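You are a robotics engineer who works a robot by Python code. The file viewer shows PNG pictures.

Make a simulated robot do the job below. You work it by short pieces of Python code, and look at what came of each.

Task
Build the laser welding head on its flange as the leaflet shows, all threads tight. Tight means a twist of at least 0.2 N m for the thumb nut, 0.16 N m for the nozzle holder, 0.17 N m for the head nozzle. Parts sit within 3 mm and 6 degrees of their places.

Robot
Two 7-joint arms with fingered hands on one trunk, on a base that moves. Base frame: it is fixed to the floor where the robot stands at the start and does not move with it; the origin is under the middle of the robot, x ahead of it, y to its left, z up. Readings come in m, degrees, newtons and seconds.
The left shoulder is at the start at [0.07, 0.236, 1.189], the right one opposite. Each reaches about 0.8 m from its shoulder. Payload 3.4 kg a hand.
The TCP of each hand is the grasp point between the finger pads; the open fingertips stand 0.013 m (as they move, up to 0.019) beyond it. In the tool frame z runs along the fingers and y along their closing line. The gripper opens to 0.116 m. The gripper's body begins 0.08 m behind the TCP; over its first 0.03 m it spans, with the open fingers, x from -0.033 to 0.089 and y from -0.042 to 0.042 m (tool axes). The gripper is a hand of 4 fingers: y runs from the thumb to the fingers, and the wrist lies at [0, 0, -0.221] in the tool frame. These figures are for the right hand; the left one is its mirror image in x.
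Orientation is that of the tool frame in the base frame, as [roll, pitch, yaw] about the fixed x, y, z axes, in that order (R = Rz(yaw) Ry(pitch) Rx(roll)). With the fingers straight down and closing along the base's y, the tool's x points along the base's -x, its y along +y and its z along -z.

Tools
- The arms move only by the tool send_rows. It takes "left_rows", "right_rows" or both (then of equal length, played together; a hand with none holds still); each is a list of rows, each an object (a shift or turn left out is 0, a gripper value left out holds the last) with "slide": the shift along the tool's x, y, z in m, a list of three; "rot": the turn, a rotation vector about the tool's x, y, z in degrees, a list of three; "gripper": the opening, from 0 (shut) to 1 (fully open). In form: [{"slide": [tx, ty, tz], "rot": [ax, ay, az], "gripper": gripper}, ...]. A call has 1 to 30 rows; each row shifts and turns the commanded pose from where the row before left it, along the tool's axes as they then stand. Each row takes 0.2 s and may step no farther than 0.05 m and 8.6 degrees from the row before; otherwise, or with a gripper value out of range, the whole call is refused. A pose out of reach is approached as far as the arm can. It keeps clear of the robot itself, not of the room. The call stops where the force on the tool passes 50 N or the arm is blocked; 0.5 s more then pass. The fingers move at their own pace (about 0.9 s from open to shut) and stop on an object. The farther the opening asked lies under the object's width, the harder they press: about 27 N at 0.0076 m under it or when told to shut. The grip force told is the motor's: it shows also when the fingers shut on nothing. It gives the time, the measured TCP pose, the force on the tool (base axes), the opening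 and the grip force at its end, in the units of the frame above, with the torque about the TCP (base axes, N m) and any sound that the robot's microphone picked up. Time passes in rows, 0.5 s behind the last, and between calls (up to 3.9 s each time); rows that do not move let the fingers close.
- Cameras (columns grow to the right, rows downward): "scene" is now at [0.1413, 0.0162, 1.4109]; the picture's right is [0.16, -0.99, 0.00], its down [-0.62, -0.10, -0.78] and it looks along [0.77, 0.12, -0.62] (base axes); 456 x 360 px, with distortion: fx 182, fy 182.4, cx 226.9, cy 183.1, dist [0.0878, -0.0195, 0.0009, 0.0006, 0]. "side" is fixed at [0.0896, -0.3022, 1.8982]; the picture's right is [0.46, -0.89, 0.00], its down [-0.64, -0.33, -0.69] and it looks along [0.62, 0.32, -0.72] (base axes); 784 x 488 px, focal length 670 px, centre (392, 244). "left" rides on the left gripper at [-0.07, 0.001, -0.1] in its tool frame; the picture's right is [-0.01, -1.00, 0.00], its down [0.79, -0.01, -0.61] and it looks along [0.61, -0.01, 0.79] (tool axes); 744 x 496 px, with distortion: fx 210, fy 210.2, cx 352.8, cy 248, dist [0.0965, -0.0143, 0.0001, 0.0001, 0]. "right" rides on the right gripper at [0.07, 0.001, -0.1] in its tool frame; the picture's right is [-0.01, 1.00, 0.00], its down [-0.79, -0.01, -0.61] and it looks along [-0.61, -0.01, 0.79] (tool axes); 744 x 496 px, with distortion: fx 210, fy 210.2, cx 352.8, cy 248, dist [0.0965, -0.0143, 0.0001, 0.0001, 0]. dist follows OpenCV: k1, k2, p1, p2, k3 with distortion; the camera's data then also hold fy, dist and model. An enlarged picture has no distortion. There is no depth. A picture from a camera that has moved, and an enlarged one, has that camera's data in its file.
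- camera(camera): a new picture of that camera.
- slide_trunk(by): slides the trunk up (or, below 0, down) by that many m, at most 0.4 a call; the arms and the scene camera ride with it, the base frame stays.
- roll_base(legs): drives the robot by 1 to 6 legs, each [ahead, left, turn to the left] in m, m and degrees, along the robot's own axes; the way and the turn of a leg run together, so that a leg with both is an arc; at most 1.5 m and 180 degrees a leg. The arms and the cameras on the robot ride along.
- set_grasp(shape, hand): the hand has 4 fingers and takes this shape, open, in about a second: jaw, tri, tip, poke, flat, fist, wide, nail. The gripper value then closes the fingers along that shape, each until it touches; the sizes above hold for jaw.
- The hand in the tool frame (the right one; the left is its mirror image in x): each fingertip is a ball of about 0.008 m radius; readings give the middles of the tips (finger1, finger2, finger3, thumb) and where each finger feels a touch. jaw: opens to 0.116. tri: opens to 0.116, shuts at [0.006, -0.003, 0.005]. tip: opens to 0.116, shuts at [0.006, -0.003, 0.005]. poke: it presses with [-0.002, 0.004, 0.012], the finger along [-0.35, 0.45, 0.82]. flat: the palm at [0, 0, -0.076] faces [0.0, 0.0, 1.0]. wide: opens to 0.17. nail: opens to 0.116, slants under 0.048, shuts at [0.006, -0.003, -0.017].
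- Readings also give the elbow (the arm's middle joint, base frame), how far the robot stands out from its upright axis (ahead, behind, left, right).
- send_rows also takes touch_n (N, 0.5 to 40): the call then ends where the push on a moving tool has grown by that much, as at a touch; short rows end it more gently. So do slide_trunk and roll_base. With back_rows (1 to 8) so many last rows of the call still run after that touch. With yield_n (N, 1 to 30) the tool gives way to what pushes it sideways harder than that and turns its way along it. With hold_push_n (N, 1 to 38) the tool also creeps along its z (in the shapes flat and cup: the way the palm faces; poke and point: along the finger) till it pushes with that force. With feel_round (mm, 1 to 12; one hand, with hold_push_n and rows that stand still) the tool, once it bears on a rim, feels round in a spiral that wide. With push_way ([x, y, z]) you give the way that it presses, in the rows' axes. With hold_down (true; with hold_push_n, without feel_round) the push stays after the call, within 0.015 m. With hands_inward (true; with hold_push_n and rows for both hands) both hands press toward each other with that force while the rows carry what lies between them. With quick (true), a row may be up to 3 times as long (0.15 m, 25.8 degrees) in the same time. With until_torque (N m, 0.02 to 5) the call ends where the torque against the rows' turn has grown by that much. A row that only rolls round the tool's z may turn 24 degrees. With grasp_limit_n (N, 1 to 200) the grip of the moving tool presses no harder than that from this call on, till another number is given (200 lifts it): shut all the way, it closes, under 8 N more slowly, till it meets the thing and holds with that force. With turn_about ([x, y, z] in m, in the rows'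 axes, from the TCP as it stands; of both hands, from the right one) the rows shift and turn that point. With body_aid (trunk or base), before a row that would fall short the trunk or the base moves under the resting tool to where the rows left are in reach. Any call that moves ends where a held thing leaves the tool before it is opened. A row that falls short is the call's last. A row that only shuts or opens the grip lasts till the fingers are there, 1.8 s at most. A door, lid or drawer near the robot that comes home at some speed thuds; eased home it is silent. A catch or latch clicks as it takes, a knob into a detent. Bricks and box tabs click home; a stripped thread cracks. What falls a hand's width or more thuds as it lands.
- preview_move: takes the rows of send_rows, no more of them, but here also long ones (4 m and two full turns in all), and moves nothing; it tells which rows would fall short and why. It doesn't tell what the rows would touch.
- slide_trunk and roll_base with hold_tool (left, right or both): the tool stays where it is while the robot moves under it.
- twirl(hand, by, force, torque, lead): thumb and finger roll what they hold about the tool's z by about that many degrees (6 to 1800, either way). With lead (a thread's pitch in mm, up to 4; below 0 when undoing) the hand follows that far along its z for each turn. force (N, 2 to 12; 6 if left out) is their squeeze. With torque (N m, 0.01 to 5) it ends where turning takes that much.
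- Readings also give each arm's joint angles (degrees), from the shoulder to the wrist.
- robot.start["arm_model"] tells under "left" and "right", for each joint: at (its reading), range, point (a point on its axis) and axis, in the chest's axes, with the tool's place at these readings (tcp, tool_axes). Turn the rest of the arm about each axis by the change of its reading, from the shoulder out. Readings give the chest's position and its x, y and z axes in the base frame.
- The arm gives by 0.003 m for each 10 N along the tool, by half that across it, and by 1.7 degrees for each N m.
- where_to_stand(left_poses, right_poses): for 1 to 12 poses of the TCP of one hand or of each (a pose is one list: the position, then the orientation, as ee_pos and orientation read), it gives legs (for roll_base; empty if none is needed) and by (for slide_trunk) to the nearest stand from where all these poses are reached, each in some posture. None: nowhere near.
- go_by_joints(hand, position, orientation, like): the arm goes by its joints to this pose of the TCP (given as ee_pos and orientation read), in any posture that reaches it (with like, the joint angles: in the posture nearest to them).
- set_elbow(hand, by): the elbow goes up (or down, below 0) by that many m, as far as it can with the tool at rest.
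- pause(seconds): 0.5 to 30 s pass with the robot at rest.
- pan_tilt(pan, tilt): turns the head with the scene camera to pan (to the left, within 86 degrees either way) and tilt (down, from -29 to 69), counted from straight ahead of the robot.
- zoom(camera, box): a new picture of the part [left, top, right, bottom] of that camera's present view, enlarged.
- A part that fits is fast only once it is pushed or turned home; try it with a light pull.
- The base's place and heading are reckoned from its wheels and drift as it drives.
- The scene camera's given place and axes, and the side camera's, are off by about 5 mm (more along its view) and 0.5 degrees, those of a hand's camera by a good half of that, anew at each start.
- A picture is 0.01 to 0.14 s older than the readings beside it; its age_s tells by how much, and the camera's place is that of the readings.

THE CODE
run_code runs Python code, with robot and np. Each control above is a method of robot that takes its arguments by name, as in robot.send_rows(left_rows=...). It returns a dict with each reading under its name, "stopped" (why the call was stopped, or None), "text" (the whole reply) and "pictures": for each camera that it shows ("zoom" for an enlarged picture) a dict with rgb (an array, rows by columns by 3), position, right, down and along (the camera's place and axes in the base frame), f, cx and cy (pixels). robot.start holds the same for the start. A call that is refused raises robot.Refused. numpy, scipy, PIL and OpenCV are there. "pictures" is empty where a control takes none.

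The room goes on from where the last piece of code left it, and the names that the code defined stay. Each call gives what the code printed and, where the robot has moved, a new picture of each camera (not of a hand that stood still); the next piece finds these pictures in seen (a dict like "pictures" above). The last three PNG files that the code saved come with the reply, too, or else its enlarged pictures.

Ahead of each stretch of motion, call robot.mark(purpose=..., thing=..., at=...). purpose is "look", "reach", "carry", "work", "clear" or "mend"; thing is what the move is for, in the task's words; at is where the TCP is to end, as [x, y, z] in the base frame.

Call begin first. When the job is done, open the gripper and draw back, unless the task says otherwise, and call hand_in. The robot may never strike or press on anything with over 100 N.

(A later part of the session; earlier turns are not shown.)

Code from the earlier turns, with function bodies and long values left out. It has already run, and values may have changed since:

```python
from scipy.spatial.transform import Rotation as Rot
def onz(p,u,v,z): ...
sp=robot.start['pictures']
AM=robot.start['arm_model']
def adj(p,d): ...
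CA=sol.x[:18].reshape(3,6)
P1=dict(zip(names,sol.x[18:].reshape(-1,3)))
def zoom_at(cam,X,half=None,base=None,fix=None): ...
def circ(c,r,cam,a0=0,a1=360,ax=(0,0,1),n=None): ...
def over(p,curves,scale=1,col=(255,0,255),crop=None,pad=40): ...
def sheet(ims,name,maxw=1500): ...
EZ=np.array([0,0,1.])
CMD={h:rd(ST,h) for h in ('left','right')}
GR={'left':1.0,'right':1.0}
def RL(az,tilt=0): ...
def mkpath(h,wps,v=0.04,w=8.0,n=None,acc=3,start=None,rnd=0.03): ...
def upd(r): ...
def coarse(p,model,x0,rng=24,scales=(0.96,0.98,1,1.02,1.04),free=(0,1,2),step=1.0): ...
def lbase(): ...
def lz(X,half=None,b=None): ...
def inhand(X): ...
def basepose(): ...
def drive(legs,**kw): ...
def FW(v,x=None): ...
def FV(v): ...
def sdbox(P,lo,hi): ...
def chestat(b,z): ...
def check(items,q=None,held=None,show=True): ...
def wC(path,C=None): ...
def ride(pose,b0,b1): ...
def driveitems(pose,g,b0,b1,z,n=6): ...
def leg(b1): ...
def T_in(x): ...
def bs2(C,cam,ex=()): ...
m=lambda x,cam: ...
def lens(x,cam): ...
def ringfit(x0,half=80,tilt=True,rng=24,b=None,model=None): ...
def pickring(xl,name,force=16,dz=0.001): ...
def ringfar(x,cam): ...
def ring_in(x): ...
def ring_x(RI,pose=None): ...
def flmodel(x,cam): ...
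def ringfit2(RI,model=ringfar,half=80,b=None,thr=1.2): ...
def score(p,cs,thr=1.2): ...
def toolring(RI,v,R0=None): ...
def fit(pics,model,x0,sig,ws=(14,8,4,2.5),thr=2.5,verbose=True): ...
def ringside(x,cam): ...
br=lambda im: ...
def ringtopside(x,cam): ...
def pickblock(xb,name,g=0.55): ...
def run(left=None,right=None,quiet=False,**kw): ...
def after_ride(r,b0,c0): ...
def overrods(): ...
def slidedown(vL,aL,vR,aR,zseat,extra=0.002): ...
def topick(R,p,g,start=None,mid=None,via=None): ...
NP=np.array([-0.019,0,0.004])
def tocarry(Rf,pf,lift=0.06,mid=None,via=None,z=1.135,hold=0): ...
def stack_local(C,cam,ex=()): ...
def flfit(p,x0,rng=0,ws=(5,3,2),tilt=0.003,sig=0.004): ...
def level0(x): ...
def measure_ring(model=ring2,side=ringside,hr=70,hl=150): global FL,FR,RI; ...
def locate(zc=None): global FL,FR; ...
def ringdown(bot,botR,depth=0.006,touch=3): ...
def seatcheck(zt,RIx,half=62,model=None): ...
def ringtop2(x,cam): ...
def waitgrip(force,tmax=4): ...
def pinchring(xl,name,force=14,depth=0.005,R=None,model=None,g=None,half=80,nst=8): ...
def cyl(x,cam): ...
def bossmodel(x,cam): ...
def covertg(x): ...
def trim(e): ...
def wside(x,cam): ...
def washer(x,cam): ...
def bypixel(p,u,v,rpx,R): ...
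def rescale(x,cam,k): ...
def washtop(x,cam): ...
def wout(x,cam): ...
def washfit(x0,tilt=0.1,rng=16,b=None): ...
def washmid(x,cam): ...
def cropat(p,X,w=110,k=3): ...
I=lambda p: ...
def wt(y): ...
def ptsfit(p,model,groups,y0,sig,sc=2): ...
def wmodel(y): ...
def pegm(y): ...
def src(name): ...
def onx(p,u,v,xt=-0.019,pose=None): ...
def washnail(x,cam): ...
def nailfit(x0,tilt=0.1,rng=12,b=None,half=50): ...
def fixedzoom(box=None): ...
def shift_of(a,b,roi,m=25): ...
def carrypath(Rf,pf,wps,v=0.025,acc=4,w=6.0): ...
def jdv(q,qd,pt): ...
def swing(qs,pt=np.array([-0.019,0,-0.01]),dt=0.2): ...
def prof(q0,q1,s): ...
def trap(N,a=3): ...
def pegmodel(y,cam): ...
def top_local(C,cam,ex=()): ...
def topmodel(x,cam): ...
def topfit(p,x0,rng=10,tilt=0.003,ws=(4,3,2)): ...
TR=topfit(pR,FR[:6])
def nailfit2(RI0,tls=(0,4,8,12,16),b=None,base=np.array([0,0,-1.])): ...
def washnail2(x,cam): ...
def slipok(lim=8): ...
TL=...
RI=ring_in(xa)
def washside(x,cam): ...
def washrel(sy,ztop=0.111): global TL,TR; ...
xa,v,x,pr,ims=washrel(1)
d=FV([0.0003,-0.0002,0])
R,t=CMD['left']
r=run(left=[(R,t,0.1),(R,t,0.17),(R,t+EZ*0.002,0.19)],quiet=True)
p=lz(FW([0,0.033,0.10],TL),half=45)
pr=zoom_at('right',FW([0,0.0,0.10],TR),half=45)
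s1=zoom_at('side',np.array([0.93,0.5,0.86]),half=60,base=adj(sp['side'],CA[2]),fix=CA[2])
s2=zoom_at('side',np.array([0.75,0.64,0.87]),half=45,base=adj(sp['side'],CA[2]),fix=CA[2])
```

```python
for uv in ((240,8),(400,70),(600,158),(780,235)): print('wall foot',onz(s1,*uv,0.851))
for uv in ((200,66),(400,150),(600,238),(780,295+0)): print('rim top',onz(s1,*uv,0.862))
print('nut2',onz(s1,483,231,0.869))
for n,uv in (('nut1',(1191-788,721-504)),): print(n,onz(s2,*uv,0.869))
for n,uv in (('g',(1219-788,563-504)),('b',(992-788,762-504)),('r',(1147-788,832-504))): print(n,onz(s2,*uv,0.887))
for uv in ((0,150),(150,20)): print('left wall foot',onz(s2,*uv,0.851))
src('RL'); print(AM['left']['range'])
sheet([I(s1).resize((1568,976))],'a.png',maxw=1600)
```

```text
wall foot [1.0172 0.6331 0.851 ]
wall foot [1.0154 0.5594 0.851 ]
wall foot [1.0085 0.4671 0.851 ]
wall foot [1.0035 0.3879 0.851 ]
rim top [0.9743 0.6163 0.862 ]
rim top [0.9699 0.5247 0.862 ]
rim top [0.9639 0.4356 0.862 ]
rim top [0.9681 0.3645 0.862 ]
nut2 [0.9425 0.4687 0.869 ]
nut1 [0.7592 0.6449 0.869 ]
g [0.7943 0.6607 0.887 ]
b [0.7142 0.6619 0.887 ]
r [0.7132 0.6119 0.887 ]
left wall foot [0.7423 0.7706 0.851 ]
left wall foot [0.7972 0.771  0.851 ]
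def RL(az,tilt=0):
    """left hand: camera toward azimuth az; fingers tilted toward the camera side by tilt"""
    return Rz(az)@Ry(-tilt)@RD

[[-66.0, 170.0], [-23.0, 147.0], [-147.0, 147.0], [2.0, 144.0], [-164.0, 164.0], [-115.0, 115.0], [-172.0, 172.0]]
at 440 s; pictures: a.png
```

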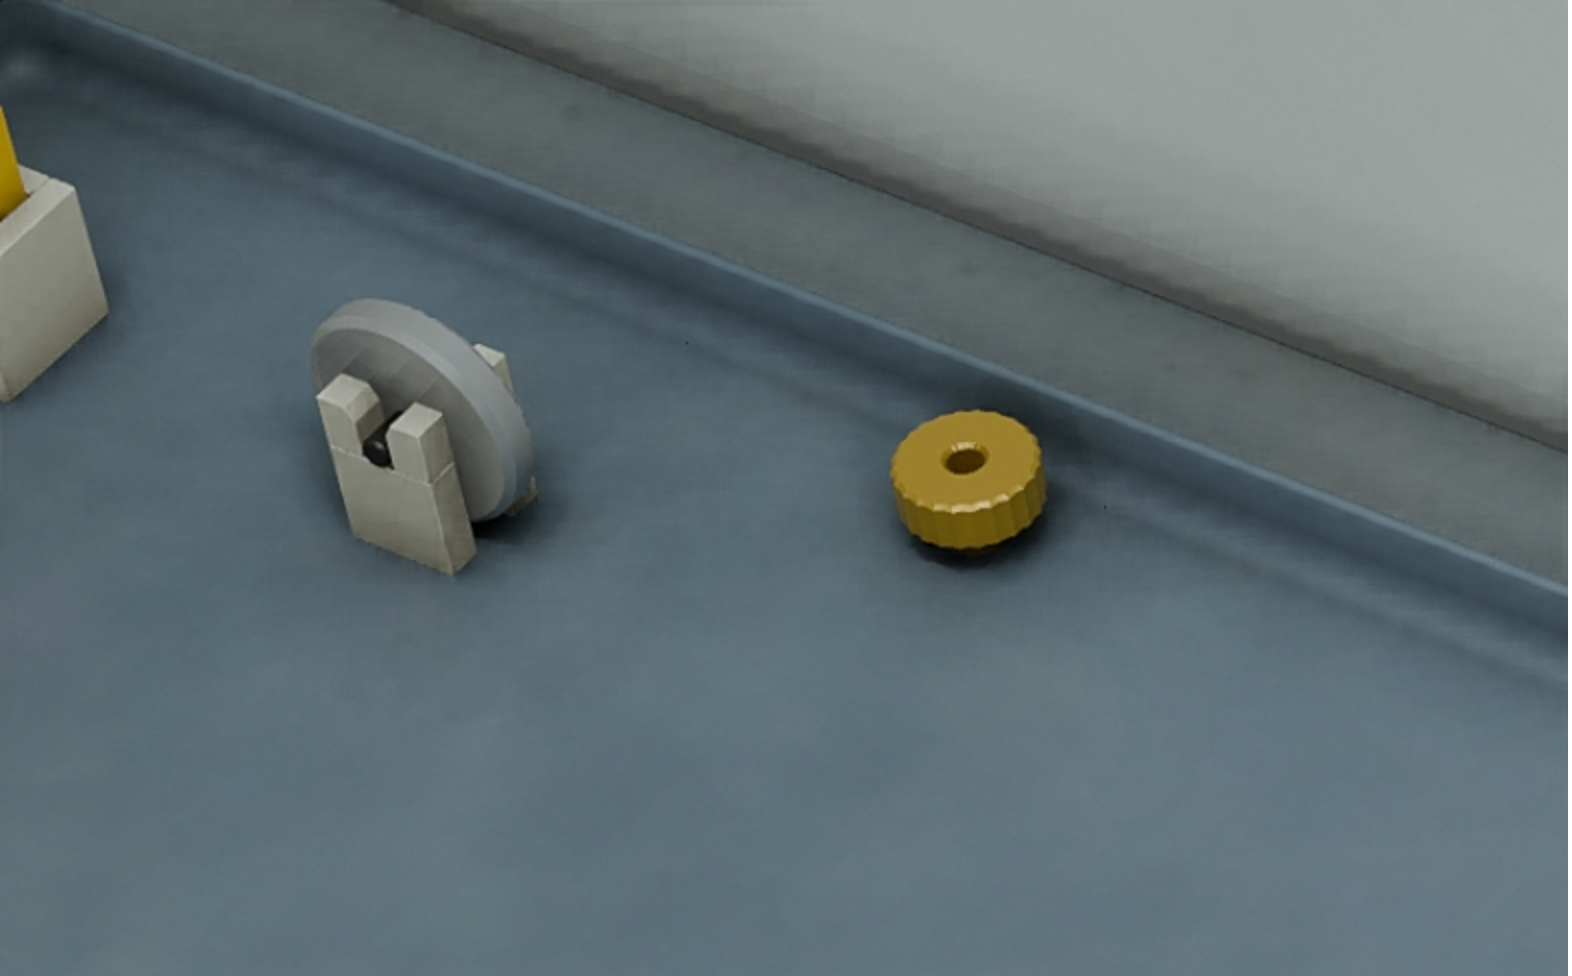

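```python
def fingerpts(yt,sx,sy,shape='jaw'):
    if shape=='nail': J=[(yt,-0.0175),(yt+0.0185,-0.028),(yt+0.042,-0.042),(0.033,-0.078)]
    else:
        s=(yt-0.008)/0.058; J=[(yt,0.0045),(yt+0.0116-0.014*s,-0.0125-0.003*s),(0.041+0.045*s-0.02*s*s,-0.033-0.012*s),(0.033,-0.078)]
    rr=[0.0085,0.0092,0.0125,0.012]; P=[];rad=[]
    for i in range(3):
        for a in np.linspace(0,1,5,endpoint=False):
            P.append((sx*0.019,sy*(J[i][0]*(1-a)+J[i+1][0]*a),J[i][1]*(1-a)+J[i+1][1]*a)); rad.append(rr[i]*(1-a**2)+rr[i+1]*a**2)
    P.append((sx*0.019,sy*(yt+(0.002 if shape!='nail' else -0.001)),J[0][1]+0.006)); rad.append(0.004)
    return P,rad
def handfine(R,p,ynear,yfar,shape='jaw'):
    P=[];rad=[]
    for sx,ys in ((-1,ynear),(1,yfar)):
        for yt in ys:
            for sy in (1,-1): a,b_=fingerpts(yt,sx,sy,shape); P+=a; rad+=b_
    for x_ in (-0.018,0.018):
        for y_ in (-0.027,0,0.027):
            for z_ in (-0.093,-0.115): P.append((x_,y_,z_)); rad.append(0.016)
    for a,b_ in (((0,0,-0.16),0.04),((0,0,-0.221),0.055),((-0.072,0,-0.102),0.017),((-0.05,0,-0.108),0.014),((0.045,0,-0.11),0.018)): P.append(a); rad.append(b_)
    return np.array(P)@R.T+p,np.array(rad)
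def sdcyl(P,c,r,z0,z1):
    a=np.linalg.norm(P[:,:2]-np.array(c[:2]),axis=1)-r; b_=np.maximum(z0-P[:,2],P[:,2]-z1)
    return np.minimum(np.maximum(a,b_),0)+np.hypot(np.maximum(a,0),np.maximum(b_,0))
ZF=0.8535
TRAY={'fitg':(0.7943,0.6607),'fitb':(0.7142,0.6619),'fitr':(0.7132,0.6119),'nut1':(0.7592,0.6449),'nut2':(0.9425,0.4687),'holder':(0.689,0.483),'ceramic':(0.7527,0.524),'nozzle':(0.7484,0.479),'wheel':(0.905,0.555),'arm':(0.901,0.650)}
def trayclear(P,rad,skip=()):
    d={}
    for k,c in TRAY.items():
        if k in skip: continue
        if k.startswith('fit'): d[k]=np.minimum(sdcyl(P,c,0.007,ZF,ZF+0.034),sdcyl(P,c,0.0095,ZF,ZF+0.020))
        elif k.startswith('nut'): d[k]=sdcyl(P,c,0.013,ZF,ZF+0.0155)
        elif k=='holder': d[k]=np.minimum(sdcyl(P,c,0.0165,ZF,ZF+0.045),sdcyl(P,c,0.005,ZF,ZF+0.059))
        elif k=='ceramic': d[k]=sdcyl(P,c,0.012,ZF,ZF+0.009)
        elif k=='nozzle': d[k]=np.minimum(sdcyl(P,c,0.0135,ZF,ZF+0.016),sdcyl(P,c,0.008,ZF,ZF+0.034))
        elif k=='wheel': d[k]=sdcyl(P,c,0.022,ZF,ZF+0.045)
        elif k=='arm': d[k]=sdcyl(P,c,0.018,ZF,1.045)
    d['floor']=P[:,2]-ZF; d['wallB']=1.008-P[:,0]; d['wallL']=0.77-P[:,1]
    d['rimB']=sdbox(P,[0.963,0.29,0.85],[0.972,0.70,0.864]); d['rimL']=sdbox(P,[0.58,0.695,0.85],[0.97,0.704,0.864]); d['rimF']=sdbox(P,[0.575,0.29,0.85],[0.584,0.70,0.864])
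    return {k:(v-rad).min() for k,v in d.items()}
for nm in ('nut1','nut2'):
  c=np.r_[TRAY[nm],ZF+0.012]
  for pair in (-1,1):
    out=[]
    for tl in (0,5,-10,-20,-30) if pair==-1 else (0,):
        for az in range(0,360,5):
            R=RL(az,tl); p=c-R@np.array([pair*0.019,0,0.0045])
            yn=[0.024,0.019]; yi=[0.024,0.015,0.006]
            d=trayclear(*handfine(R,p,yn if pair<0 else yi,yi if pair<0 else yn),skip=(nm,)); fl=d.pop('floor'); k=min(d,key=d.get); out.append((tl,round(d[k]*1000,1),az,k,round(fl*1000,1)))
    for tl in sorted(set(o[0] for o in out)): print(nm,'pair',pair,'tilt',tl,[o[1:] for o in sorted([o for o in out if o[0]==tl],key=lambda o:-o[1])[:4]])
print(RL(0,10))
```

```text
nut1 pair -1 tilt -30 [(np.float64(2.0), 45, 'wallL', np.float64(2.8)), (np.float64(0.6), 40, 'fitb', np.float64(2.8)), (np.float64(0.2), 270, 'fitg', np.float64(2.8)), (np.float64(-1.6), 275, 'fitr', np.float64(2.8))]
nut1 pair -1 tilt -20 [(np.float64(2.4), 45, 'fitb', np.float64(2.4)), (np.float64(2.4), 50, 'fitr', np.float64(2.4)), (np.float64(1.4), 55, 'fitr', np.float64(2.4)), (np.float64(0.9), 270, 'fitg', np.float64(2.4))]
nut1 pair -1 tilt -10 [(np.float64(1.1), 140, 'fitr', np.float64(2.1)), (np.float64(0.7), 45, 'fitr', np.float64(2.1)), (np.float64(0.7), 270, 'fitg', np.float64(2.1)), (np.float64(-0.3), 265, 'fitg', np.float64(2.1))]
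nut1 pair -1 tilt 0 [(np.float64(1.0), 145, 'fitg', np.float64(2.0)), (np.float64(-0.0), 140, 'fitg', np.float64(2.0)), (np.float64(-0.2), 45, 'fitr', np.float64(2.0)), (np.float64(-0.6), 40, 'fitb', np.float64(2.0))]
nut1 pair -1 tilt 5 [(np.float64(1.4), 145, 'fitg', np.float64(-1.3)), (np.float64(0.2), 40, 'fitb', np.float64(-1.3)), (np.float64(-0.7), 45, 'fitr', np.float64(-1.3)), (np.float64(-1.5), 140, 'fitg', np.float64(-1.3))]
nut1 pair 1 tilt 0 [(np.float64(1.0), 325, 'fitg', np.float64(2.0)), (np.float64(-0.0), 320, 'fitg', np.float64(2.0)), (np.float64(-0.2), 225, 'fitr', np.float64(2.0)), (np.float64(-0.6), 220, 'fitb', np.float64(2.0))]
nut2 pair -1 tilt -30 [(np.float64(6.9), 170, 'wheel', np.float64(2.8)), (np.float64(5.9), 165, 'rimB', np.float64(2.8)), (np.float64(5.9), 195, 'rimB', np.float64(2.8)), (np.float64(5.3), 190, 'wheel', np.float64(2.8))]
nut2 pair -1 tilt -20 [(np.float64(7.3), 180, 'rimB', np.float64(2.4)), (np.float64(6.5), 175, 'rimB', np.float64(2.4)), (np.float64(6.5), 185, 'rimB', np.float64(2.4)), (np.float64(5.4), 170, 'rimB', np.float64(2.4))]
nut2 pair -1 tilt -10 [(np.float64(2.8), 180, 'rimB', np.float64(2.1)), (np.float64(1.4), 175, 'rimB', np.float64(2.1)), (np.float64(1.4), 185, 'rimB', np.float64(2.1)), (np.float64(0.2), 170, 'rimB', np.float64(2.1))]
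nut2 pair -1 tilt 0 [(np.float64(0.5), 25, 'wallB', np.float64(2.0)), (np.float64(0.5), 335, 'wallB', np.float64(2.0)), (np.float64(0.1), 30, 'rimB', np.float64(2.0)), (np.float64(0.1), 330, 'rimB', np.float64(2.0))]
nut2 pair -1 tilt 5 [(np.float64(5.9), 15, 'rimB', np.float64(-1.3)), (np.float64(5.6), 10, 'wallB', np.float64(-1.3)), (np.float64(5.1), 5, 'wheel', np.float64(-1.3)), (np.float64(3.9), 20, 'rimB', np.float64(-1.3))]
nut2 pair 1 tilt 0 [(np.float64(7.9), 190, 'rimB', np.float64(2.0)), (np.float64(5.9), 195, 'rimB', np.float64(2.0)), (np.float64(5.5), 185, 'wheel', np.float64(2.0)), (np.float64(3.9), 200, 'rimB', np.float64(2.0))]
[[-0.9848  0.      0.1736]
 [ 0.      1.      0.    ]
 [-0.1736  0.     -0.9848]]
at 440 s; pictures: none, as the robot has not moved
```

```python
c=np.r_[TRAY['nut1'],ZF+0.0115]; out=[]
for tl in (0,-15,-30,-40,-50,-60):
    for az in range(0,360,4):
        for ro in (-10,0,10):
            R=RL(az,tl)@Rot.from_rotvec([np.radians(ro),0,0]).as_matrix(); p=c-R@np.array([-0.019,0,0.0045])
            d=trayclear(*handfine(R,p,[0.0235,0.019],[0.0235,0.015,0.006]),skip=('nut1',)); fl=d.pop('floor'); ks_=sorted(d,key=d.get)[:3]
            out.append((tl,ro,az,round(float(d[ks_[0]])*1000,1),[(k,round(float(d[k])*1000,1)) for k in ks_],round(float(fl)*1000,1)))
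for tl in sorted(set(o[0] for o in out)):
    for ro in (0,-10,10):
        for o in sorted([o for o in out if o[0]==tl and o[1]==ro],key=lambda o:-o[3])[:2 if ro==0 else 1]: print(o)
```

```text
(-60, 0, 192, 0.3, [('fitb', 0.3), ('fitr', 1.8), ('fitg', 5.8)], 1.9)
(-60, 0, 188, -1.4, [('fitr', -1.4), ('fitb', 2.4), ('fitg', 5.6)], 1.9)
(-60, -10, 200, 0.9, [('fitr', 0.9), ('fitb', 1.8), ('rimL', 4.8)], 1.0)
(-60, 10, 232, 0.5, [('fitr', 0.5), ('fitb', 0.7), ('fitg', 1.5)], 1.0)
(-50, 0, 196, -0.3, [('fitg', -0.3), ('fitb', 0.7), ('fitr', 10.7)], 3.0)
(-50, 0, 192, -0.8, [('fitg', -0.8), ('fitb', 3.1), ('fitr', 7.7)], 3.0)
(-50, -10, 256, 0.3, [('fitr', 0.3), ('fitg', 0.7), ('fitb', 1.2)], 0.4)
(-50, 10, 176, 0.7, [('fitg', 0.7), ('fitr', 0.7), ('fitb', 8.3)], 0.4)
(-40, 0, 32, -1.6, [('arm', -1.6), ('fitb', -0.6), ('wallL', 1.0)], 2.9)
(-40, 0, 264, -2.4, [('fitg', -2.4), ('fitr', -2.1), ('fitb', 7.9)], 2.9)
(-40, -10, 264, -1.1, [('fitg', -1.1), ('fitr', -0.2), ('fitb', 4.7)], -0.4)
(-40, 10, 268, -1.9, [('fitg', -1.9), ('fitr', -1.6), ('fitb', 9.5)], -0.4)
(-30, 0, 44, 2.6, [('fitb', 2.6), ('wallL', 3.2), ('fitr', 7.7)], 2.3)
(-30, 0, 40, 0.5, [('fitb', 0.5), ('fitr', 8.1), ('wallL', 8.2)], 2.3)
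(-30, -10, 56, 6.5, [('fitr', 6.5), ('arm', 7.3), ('fitb', 9.1)], -1.5)
(-30, 10, 272, -0.5, [('fitg', -0.5), ('fitr', 3.5), ('fitb', 7.0)], -1.5)
(-15, 0, 44, 1.5, [('fitb', 1.5), ('fitr', 1.5), ('fitg', 17.2)], 1.7)
(-15, 0, 48, 0.9, [('fitr', 0.9), ('fitb', 3.7), ('fitg', 15.4)], 1.7)
(-15, -10, 40, 2.3, [('fitr', 2.3), ('fitb', 2.8), ('fitg', 20.4)], -2.5)
(-15, 10, 48, -0.1, [('fitb', -0.1), ('fitr', 0.1), ('fitg', 14.6)], -2.5)
(0, 0, 144, 1.6, [('fitg', 1.6), ('fitr', 5.9), ('rimL', 20.9)], 1.5)
(0, 0, 268, 0.2, [('fitg', 0.2), ('fitb', 0.8), ('rimL', 2.8)], 1.5)
(0, -10, 40, 0.5, [('fitr', 0.5), ('fitb', 3.2), ('fitg', 20.0)], -2.8)
(0, 10, 144, 0.5, [('fitr', 0.5), ('fitg', 3.0), ('rimL', 23.3)], -2.8)
at 440 s; pictures: none, as the robot has not moved
```

```python
Rn=RL(144); N1=np.r_[TRAY['nut1'],0.869]
R,t=CMD['left']
pa=mkpath('left',[(R,t+EZ*0.05),(RL(60),np.array([0.635,-0.28,1.105]))],v=0.035); q=check([(a,b_,1.0,c) for a,b_,_,c in wC(pa[2:])])
bT=np.array([0.22,0.16,-30.]); q=check(driveitems(pa[-1][:2],1.0,basepose(),bT,1.25),q)
st=ride(pa[-1][:2],basepose(),bT)
pb=topick(Rn,N1+EZ*0.045-Rn@NP,0.28,start=st,via=[0.63,0.24,1.135],mid=[0.70,0.44,1.07]); q=check([(a,b_,1.0,chestat(bT,1.25)) for a,b_,_ in pb],q)
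```

```text
n 7 ik err 0.0 dq 9 qmin [ 87.  31. -84.  96. -82.  88.  36.] qmax [ 98.  41. -83. 117. -80.  98.  76.] end [ 98.  41. -83. 117. -80.  98.  76.] 
   {'hand-stack': (0.022, 0)}
n 6 ik err 0.0 dq 0 qmin [ 97.  41. -84. 117. -80.  97.  76.] qmax [ 97.  41. -84. 117. -80.  97.  76.] end [ 97.  41. -84. 117. -80.  97.  76.] 
   {}
n 21 ik err 0.0 dq 9 qmin [  93.   44. -113.   73.  -92.   71.   50.] qmax [102. 118. -79. 136. -72. 105.  89.] end [  93.  106. -113.   73.  -85.   71.   50.] 
   {'hand-leaflet': (0.044, 3), 'hand-yellowarm': (0.045, 20)}
at 440 s; pictures: none, as the robot has not moved
```

```python
r=run(left=pa,quiet=True)
robot.mark(purpose='reach',thing='first thumb nut (step 11)',at=[float(a) for a in N1-EZ*0.004-Rn@NP])
r=robot.set_grasp(shape='tip',hand='left'); upd(r); GR['left']=1.0
r=drive([leg(bT)])
pb=topick(Rn,N1+EZ*0.045-Rn@NP,0.27,via=[0.63,0.24,1.135],mid=[0.70,0.44,1.07]); r=run(left=pb); print(r['left_fingertips'])
b=lbase(); pN=lz(N1,half=62,b=b); pW=lz(N1+EZ*0.005,half=170,b=b)
sheet([br(I(pN)),br(I(pW))],'a.png',maxw=1600)
```

```text
t 446.7 stopped None
  left [0.6061 0.0669 1.1053] err [0. 0. 0.] [-0.07  0.27  0.07] F [0.7, -0.6, 0.0] T [0.0, -0.03, 0.03] gap 0.1155 0.0 
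   q [97.1, 41.3, -82.6, 117.4, -79.4, 98.1, 77.1] elb [0.6704, 0.3627, 1.2763] chest z 1.2477
  base [0.2168, 0.1668, -30.0] out [0.463, 0.263, 0.458, 0.464] [0.2191, 0.1641, 1.2477] -29.98
t 451.5 stopped None
  left [0.7744 0.6353 0.9165] err [-0.2  1.6 -1.5] [0.1 0.3 0.1] F [-0.5, -1.0, -0.3] T [0.03, -0.01, 0.01] gap 0.0306 0.1 
   q [88.6, 106.2, -108.5, 75.2, -84.6, 71.1, 52.2] elb [0.4869, 0.5942, 1.2345] chest z 1.2427
  > left joints allow a turn about the tool's z of: [220.0, -120.0]
[[-0.0189, 0.0238, 0.0051], [0.0195, 0.024, 0.0051], [0.0194, -0.0226, 0.0049], [-0.0191, -0.0227, 0.0035]]
at 451 s; pictures: scene, right, left, side, a.png
```

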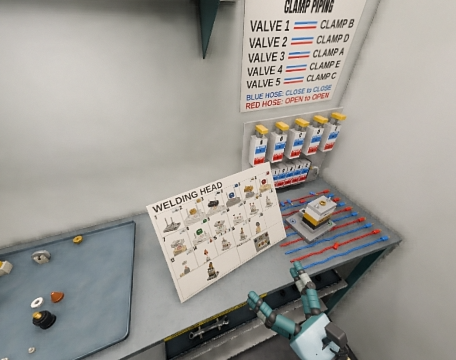

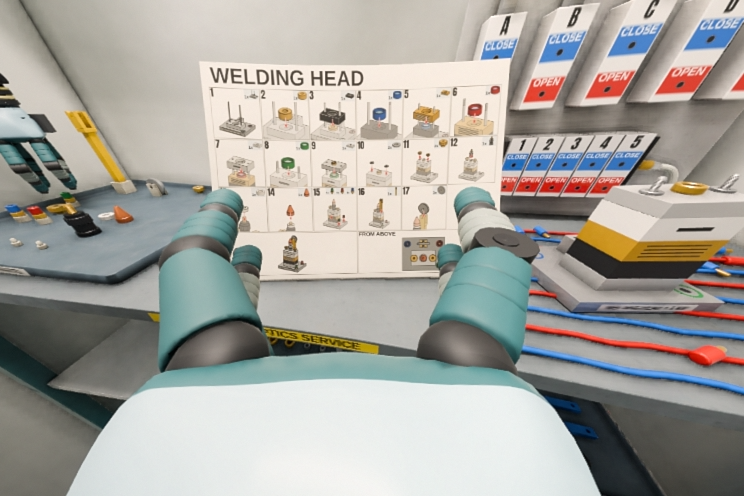

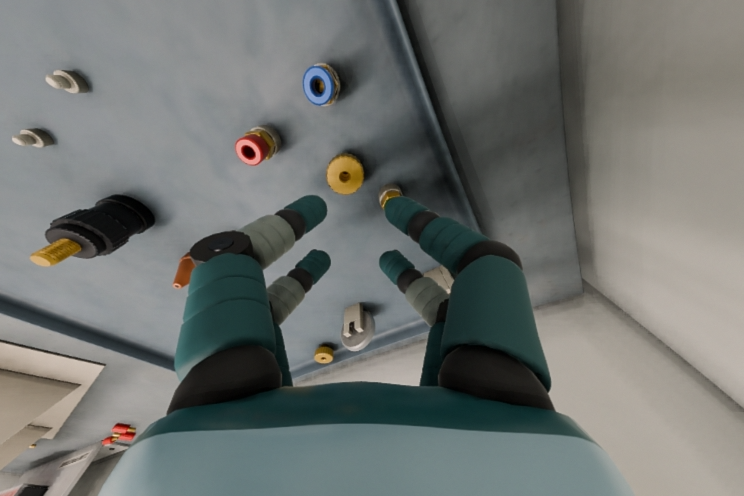

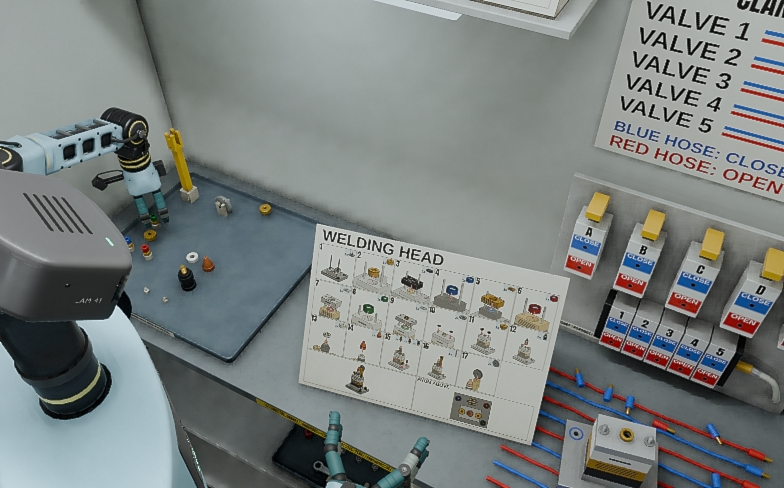

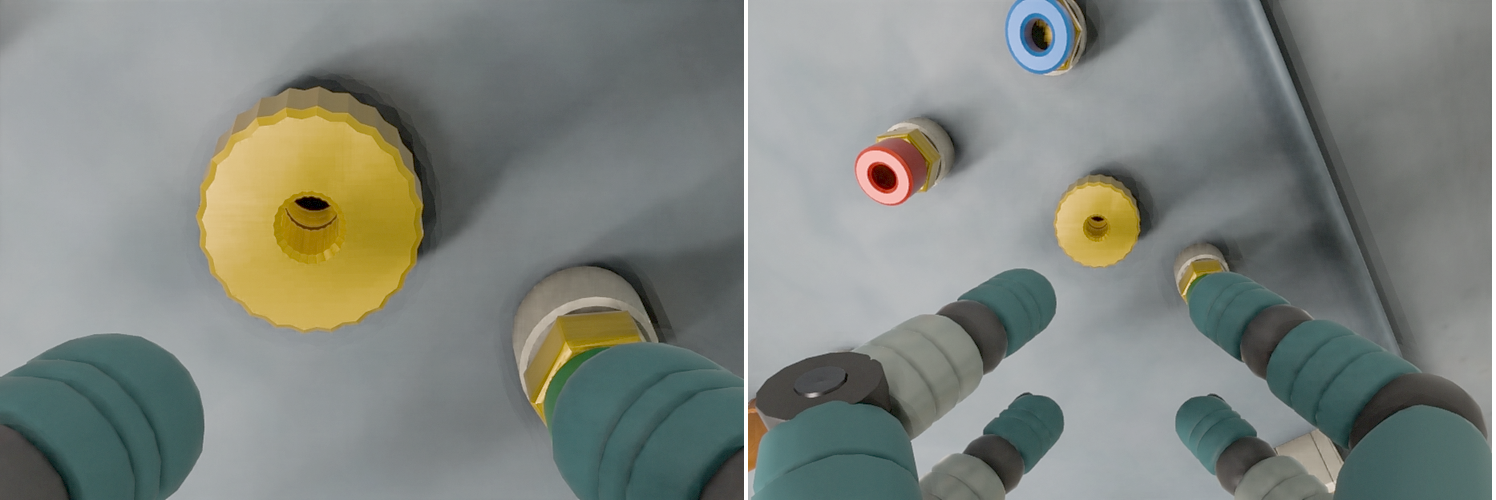

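```python
def axis_of(x): a=np.array([x[7],x[8],1.]); return a/np.linalg.norm(a)
def knurl(c,ax,Ro,Ri,ph,cam,a0=-180,a1=180,N=20,sub=2):
    e=np.array([1.,0,0]); e=e-ax*(e@ax); e/=np.linalg.norm(e); f=np.cross(ax,e)
    v=np.array(cam['position'])-c; ac=np.degrees(np.arctan2(v@f,v@e))
    if '_kn' not in cam: cam['_kn']={}
    key=(a0,a1,N)
    if key not in cam['_kn']: cam['_kn'][key]=int(np.floor((ac+a0-np.degrees(ph))/(180/N)))
    k0=cam['_kn'][key]; ks_=np.arange(k0,k0+int((a1-a0)/(180/N))+1); an=ph+ks_*np.pi/N; rr=np.where(ks_%2==0,Ro,Ri)
    V=c+rr[:,None]*(np.outer(np.cos(an),e)+np.outer(np.sin(an),f))
    return [np.array([V[i]*0.65+V[i+1]*0.35,V[i]*0.35+V[i+1]*0.65]) for i in range(len(V)-1)]
ND=np.array([0.013,0.0098,0.0040,0.0007])
def nutmodel(x,cam):
    c=x[:3];R,h,ri,ch=x[3:7]; ax=axis_of(x)
    return [circ(c,R-ch-0.0003,cam,0,354,ax),circ(c-ax*ch,R-0.0003,cam,70,290,ax,n=36),circ(c,ri,cam,0,348,ax,n=30),circ(c-ax*(h-ch),R-0.0003,cam,-50,50,ax)]
def nutk(x,cam):
    c=x[:3];R,h,ri,ch=x[3:7]; ax=axis_of(x); k=x[10]
    return knurl(c,ax,R-ch,(R-ch)*k,x[9],cam)+knurl(c-ax*ch,ax,R,R*k,x[9],cam,70,290)+[circ(c,ri,cam,0,348,ax,n=30)]+knurl(c-ax*(h-ch),ax,R,R*k,x[9],cam,-45,45)
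x0=np.r_[bypixel(pN,310,222,113,0.013),ND,0,0]; x=coarse(pN,nutmodel,x0,rng=10,scales=(0.97,0.985,1,1.015,1.03)); x=fit([pN],nutmodel,x,[.004,.004,.004,0,.001,.0004,.0002,.002,.002],ws=(4,3)); print(x*1000)
best=None
for ph in np.radians(np.arange(0,18,3)):
    pN.pop('_kn',None); y=fit([pN],nutk,np.r_[x,ph,0.955],[.002,.002,.002,0,.001,.0003,.0002,.002,.002,0.03,0.01],ws=(3,2),verbose=False); sc=score(pN,nutk(y,pN))
    if best is None or sc>best[0]: best=(sc,y)
xn=best[1]; print(best[0],xn*1000,np.degrees(xn[9]),inhand(xn[:3])*1000)
def fitcap(x,cam): return [circ(x[:3],0.0062,cam,0,350,n=36),circ(x[:3],0.0032,cam,0,345,n=24)]
rel={}
for k,uv in (('fitr',(884-748,176)),('fitb',(1039-748,33))):
    X=onz(pW,*uv,xn[2]+0.0185); rel[k]=X-xn[:3]; print(k,rel[k]*1000,(np.array(TRAY[k])-TRAY['nut1'])*1000)
def cupm(x,cam): return [circ(x[:3],x[3],cam,-80,80),circ(x[:3]+EZ*x[4],x[3],cam,-80,80)]
y=np.r_[xn[:2]+np.array(TRAY['fitg'])-TRAY['nut1'],xn[2]-0.0155,0.0085,0.012]; y=coarse(pN,cupm,y,rng=20,scales=(1,),free=(0,1)); y=fit([pN],cupm,y,[.002,.002,0,.001,.002],ws=(5,3,2)); print('fitg',(y[:3]-xn[:3])*1000,y[3:],(np.array(TRAY['fitg'])-TRAY['nut1'])*1000)
pN.pop('_kn',None)
sheet([over(pN,nutk(xn,pN)+cupm(y,pN),2)],'a.png',maxw=1600)
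```

```text
fit: inl 100/141 med 0.71 px
[752.3454 640.9628 872.6846  13.       9.9779   4.1253   0.7016   0.0707  -0.0645]
0.6067415730337079 [752.3895 640.9198 872.5214  13.       9.7154   4.1312   0.6895  -0.1741  -0.1903 104.8553 963.6866] 6.007765850230842 [-22.1703   7.2231  45.4786]
fitr [-45.3371 -30.3599  18.5   ] [-46. -33.]
fitb [-44.653   19.0521  18.5   ] [-45.  17.]
  fit: inl 42/52 med 0.34 px
fitg [ 35.6079  17.3734 -15.5   ] [0.0086 0.0128] [35.1 15.8]
at 451 s; pictures: a.png
```

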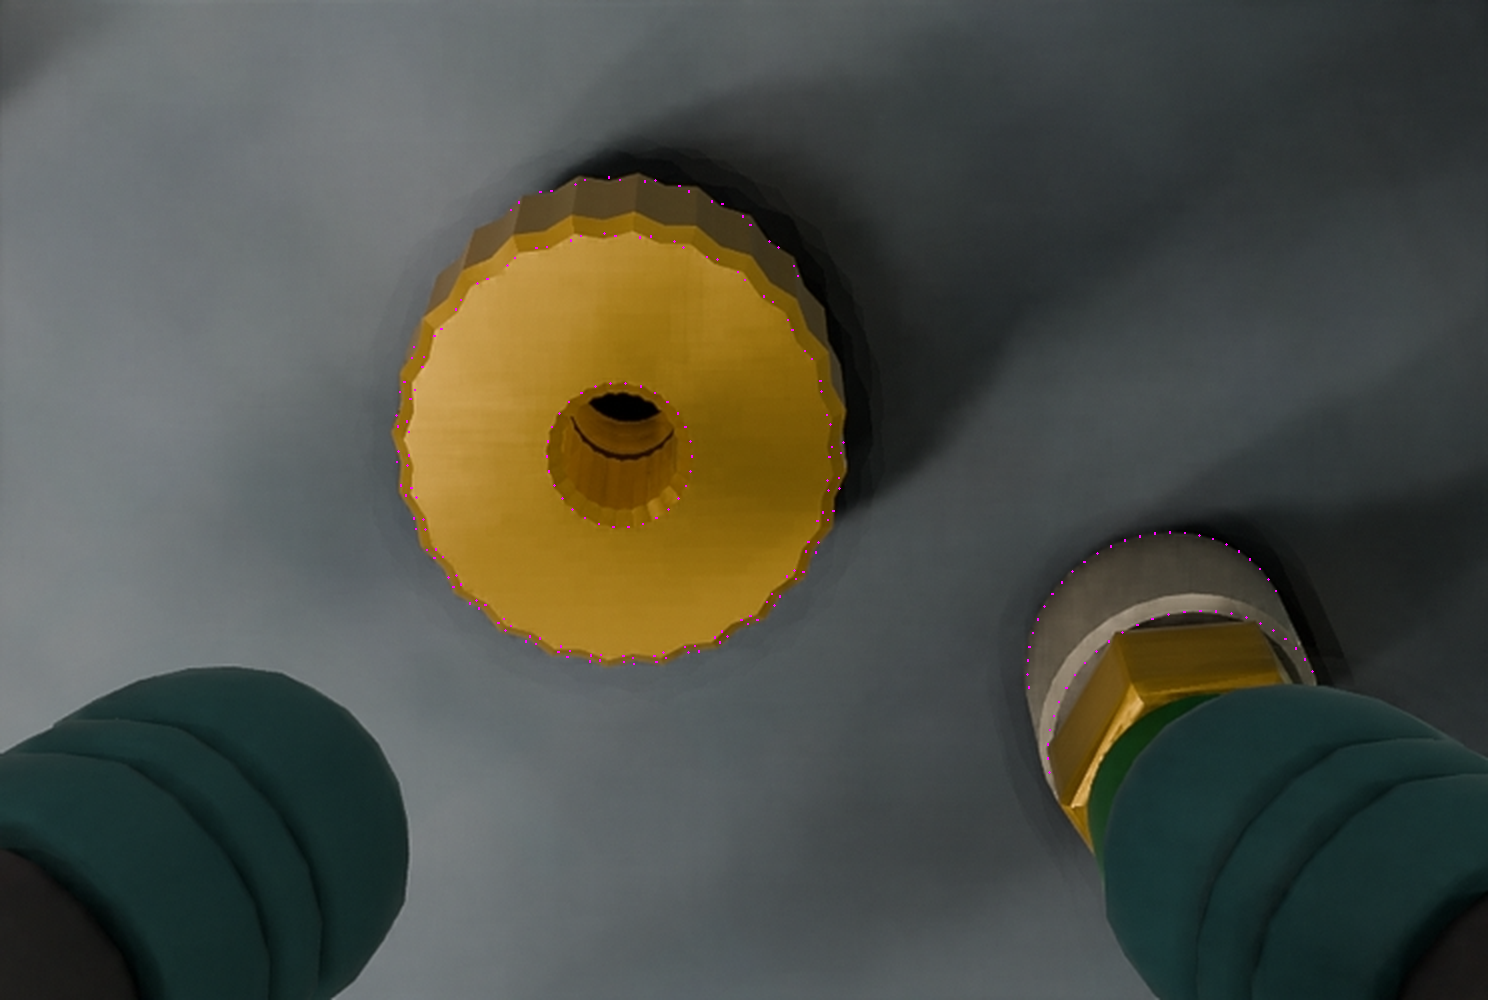

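```python
def nutk(x,cam):
    c=x[:3];R,h,ri,ch=x[3:7]; ax=axis_of(x); k=0.962
    return knurl(c,ax,R-ch,(R-ch)*k,x[9],cam,N=24)+knurl(c-ax*ch,ax,R,R*k,x[9],cam,NK[0],NK[1],N=24)+[circ(c,ri,cam,0,348,ax,n=30)]+knurl(c-ax*(h-ch),ax,R,R*k,x[9],cam,-45,45,N=24)
NK=[70,290]
def nutfit(x0,tilt=0.002,rng=14,b=None,half=62,free=False):
    p=lz(x0[:3],half=half,b=b); x=coarse(p,nutmodel,np.array(x0[:9]),rng=rng,scales=(0.98,0.99,1,1.01,1.02))
    x=fit([p],nutmodel,x,[.004,.004,.004,0,0,0,0,tilt,tilt],ws=(4,3),verbose=False); best=None
    for ph in np.radians(np.arange(0,15,3)):
        p.pop('_kn',None); y=fit([p],nutk,np.r_[x,ph],[.002,.002,.002,0]+([.001,.0003,.0002] if free else [0,0,0])+[tilt,tilt,0.03],ws=(2.5,2),verbose=False,thr=1.5); sc=score(p,nutk(y,p))
        if best is None or sc>best[0]: best=(sc,y)
    p.pop('_kn',None); sc,y=best; a=CMD['left'][0].T@np.r_[y[7:9],1]
    print('  nut sc %.2f'%sc,'tilt',np.degrees(y[7:9]),'in hand',inhand(y[:3])*1000,'phase %.1f'%(np.degrees(y[9])%15)); return y,p
xn,p=nutfit(xn[:9],free=True); print(xn*1000); ND=xn[3:7].copy(); ims=[over(p,nutk(xn,p))]
trim([0.1,0.3]); Rn=RL(145); NN=np.array([-0.0197,0.0001,-0.0023])
tg=xn[:3]-Rn@NN
r=run(left=mkpath('left',[(Rn,tg+EZ*0.034,0.262),(Rn,tg+EZ*0.022,0.26)],v=0.008,rnd=0.005,acc=2)); print(r['left_fingertips'],r.get('left_touch'))
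xn,p=nutfit(xn)
pr=zoom_at('right',xn[:3]+EZ*0.02,half=35)
sheet(ims+[over(p,nutk(xn,p)),br(I(pr)),I(lz(xn[:3],half=130))],'a.png',maxw=1600)
```

```text
nut sc 0.83 tilt [-0.0032 -0.0719] in hand [-22.2255   7.2112  45.368 ] phase 4.7
[752.3519 640.9619 872.632   13.      10.0648   4.133    0.7236  -0.0556  -1.2545  81.6631]
t 454.0 stopped None
  left [0.7689 0.6289 0.8928] err [ 0.4 -0.8  0.5] [-0.01 -0.36 -0.2 ] F [0.0, -0.4, -0.4] T [0.0, -0.07, 0.0] gap 0.0306 0.0 
   q [87.3, 105.8, -112.4, 76.3, -82.9, 65.7, 53.6] elb [0.4904, 0.594, 1.2366] chest z 1.2424
  > left joints allow a turn about the tool's z of: [220.0, -120.0]
[[-0.0189, 0.0238, 0.0051], [0.0195, 0.024, 0.0051], [0.0194, -0.0226, 0.0049], [-0.0191, -0.0227, 0.0035]] None
  nut sc 0.77 tilt [ 0.0579 -0.1688] in hand [-20.8399  -0.6673  19.9506] phase 5.2
at 454 s; pictures: scene, left, side, a.png
```

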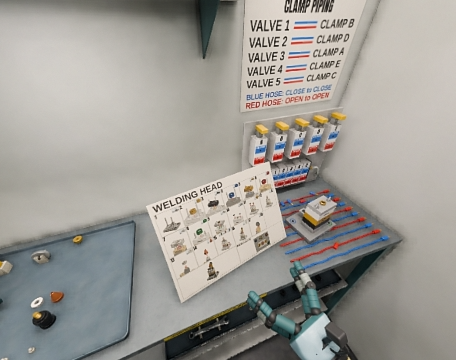

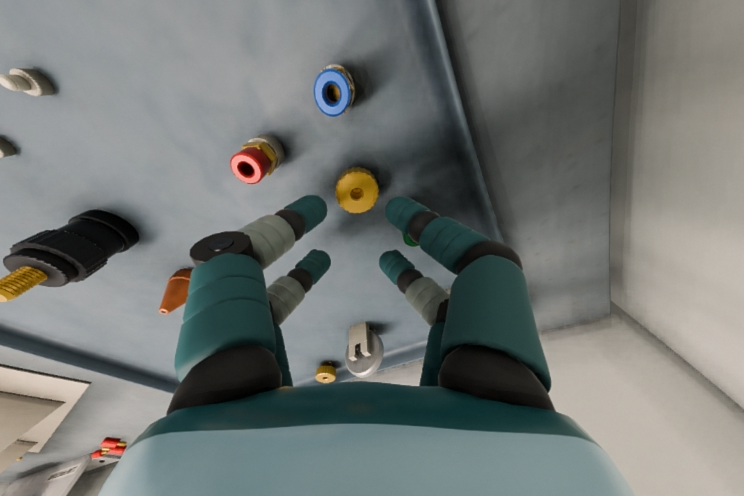

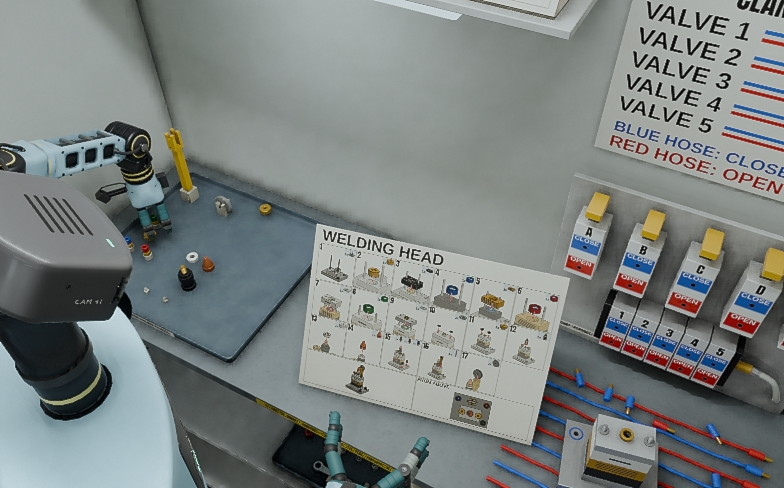

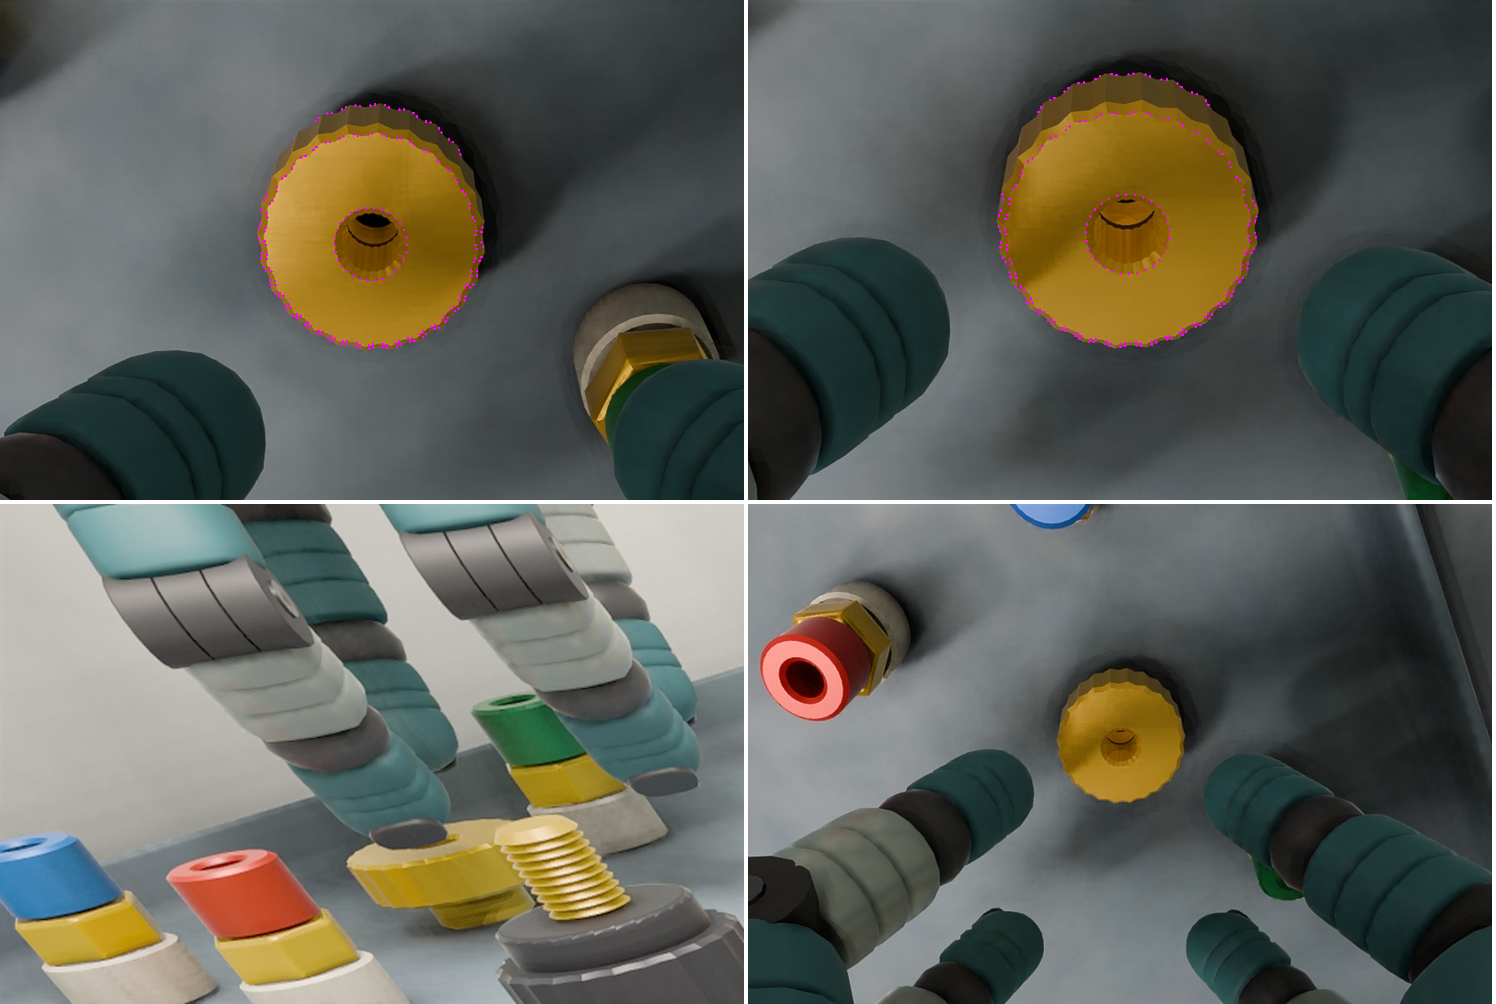

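```python
tg=xn[:3]-Rn@NN
r=run(left=mkpath('left',[(Rn,tg+EZ*0.016),(Rn,tg)],v=0.004,rnd=0.003,acc=2),touch_n=3); print(r['left_fingertips'],r.get('left_touch'))
xn,p=nutfit(xn); ims=[over(p,nutk(xn,p))]; pr=zoom_at('right',xn[:3]+EZ*0.01,half=35); ims.append(br(I(pr)))
e=inhand(xn[:3])-NN
if np.abs(e).max()<0.002 and not r.get('left_touch') and not r['stopped']:
    R,t=CMD['left']; t2=t+R@e*0.8
    r=run(left=[(R,t2,0.22)]+[(R,t2,0.0)]*7,grasp_limit_n=14); print(r['left_fingertips'],r.get('left_touch'))
    NK=[130,230]; xn,p=nutfit(xn,tilt=0.05); ims.append(over(p,nutk(xn,p)))
sheet(ims,'a.png',maxw=1600)
```

```text
t 456.0 stopped None
  left [0.7686 0.6311 0.8702] err [0.5 0.1 0.1] [-0.01 -0.36 -0.2 ] F [0.2, -0.2, 0.0] T [0.01, 0.01, -0.01] gap 0.0306 0.0 
   q [86.2, 103.2, -116.6, 73.7, -79.7, 61.0, 52.4] elb [0.4992, 0.5902, 1.233] chest z 1.2424
  > left joints allow a turn about the tool's z of: [220.0, -120.0]
[[-0.0189, 0.0238, 0.0051], [0.0195, 0.024, 0.0051], [0.0194, -0.0226, 0.0049], [-0.0191, -0.0227, 0.0035]] None
  nut sc 0.80 tilt [ 0.135  -0.2105] in hand [-20.4564  -0.1719  -2.8784] phase 5.4
t 458.0 stopped None
  left [0.7682 0.6311 0.87  ] err [ 0.5 -0.5 -0.5] [-0.01 -0.36 -0.2 ] F [0.0, 0.0, -0.2] T [-0.04, 0.0, -0.01] gap 0.021 14.3 
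   q [86.1, 103.3, -116.6, 73.8, -79.7, 61.0, 52.5] elb [0.4992, 0.5902, 1.233] chest z 1.2424
  > left joints allow a turn about the tool's z of: [220.0, -120.0]
[[-0.0198, 0.0167, 0.0041], [0.0188, 0.0058, -0.0002], [0.0189, -0.0058, 0.0002], [-0.0193, -0.0189, 0.0027]] [[-0.0183, 0.012, 0.0034], None, None, [-0.0195, -0.0127, 0.004]]
  nut sc 0.82 tilt [-1.4606 -0.1341] in hand [-20.5232  -0.417   -3.2826] phase 6.9
at 458 s; pictures: scene, left, side, a.png
```

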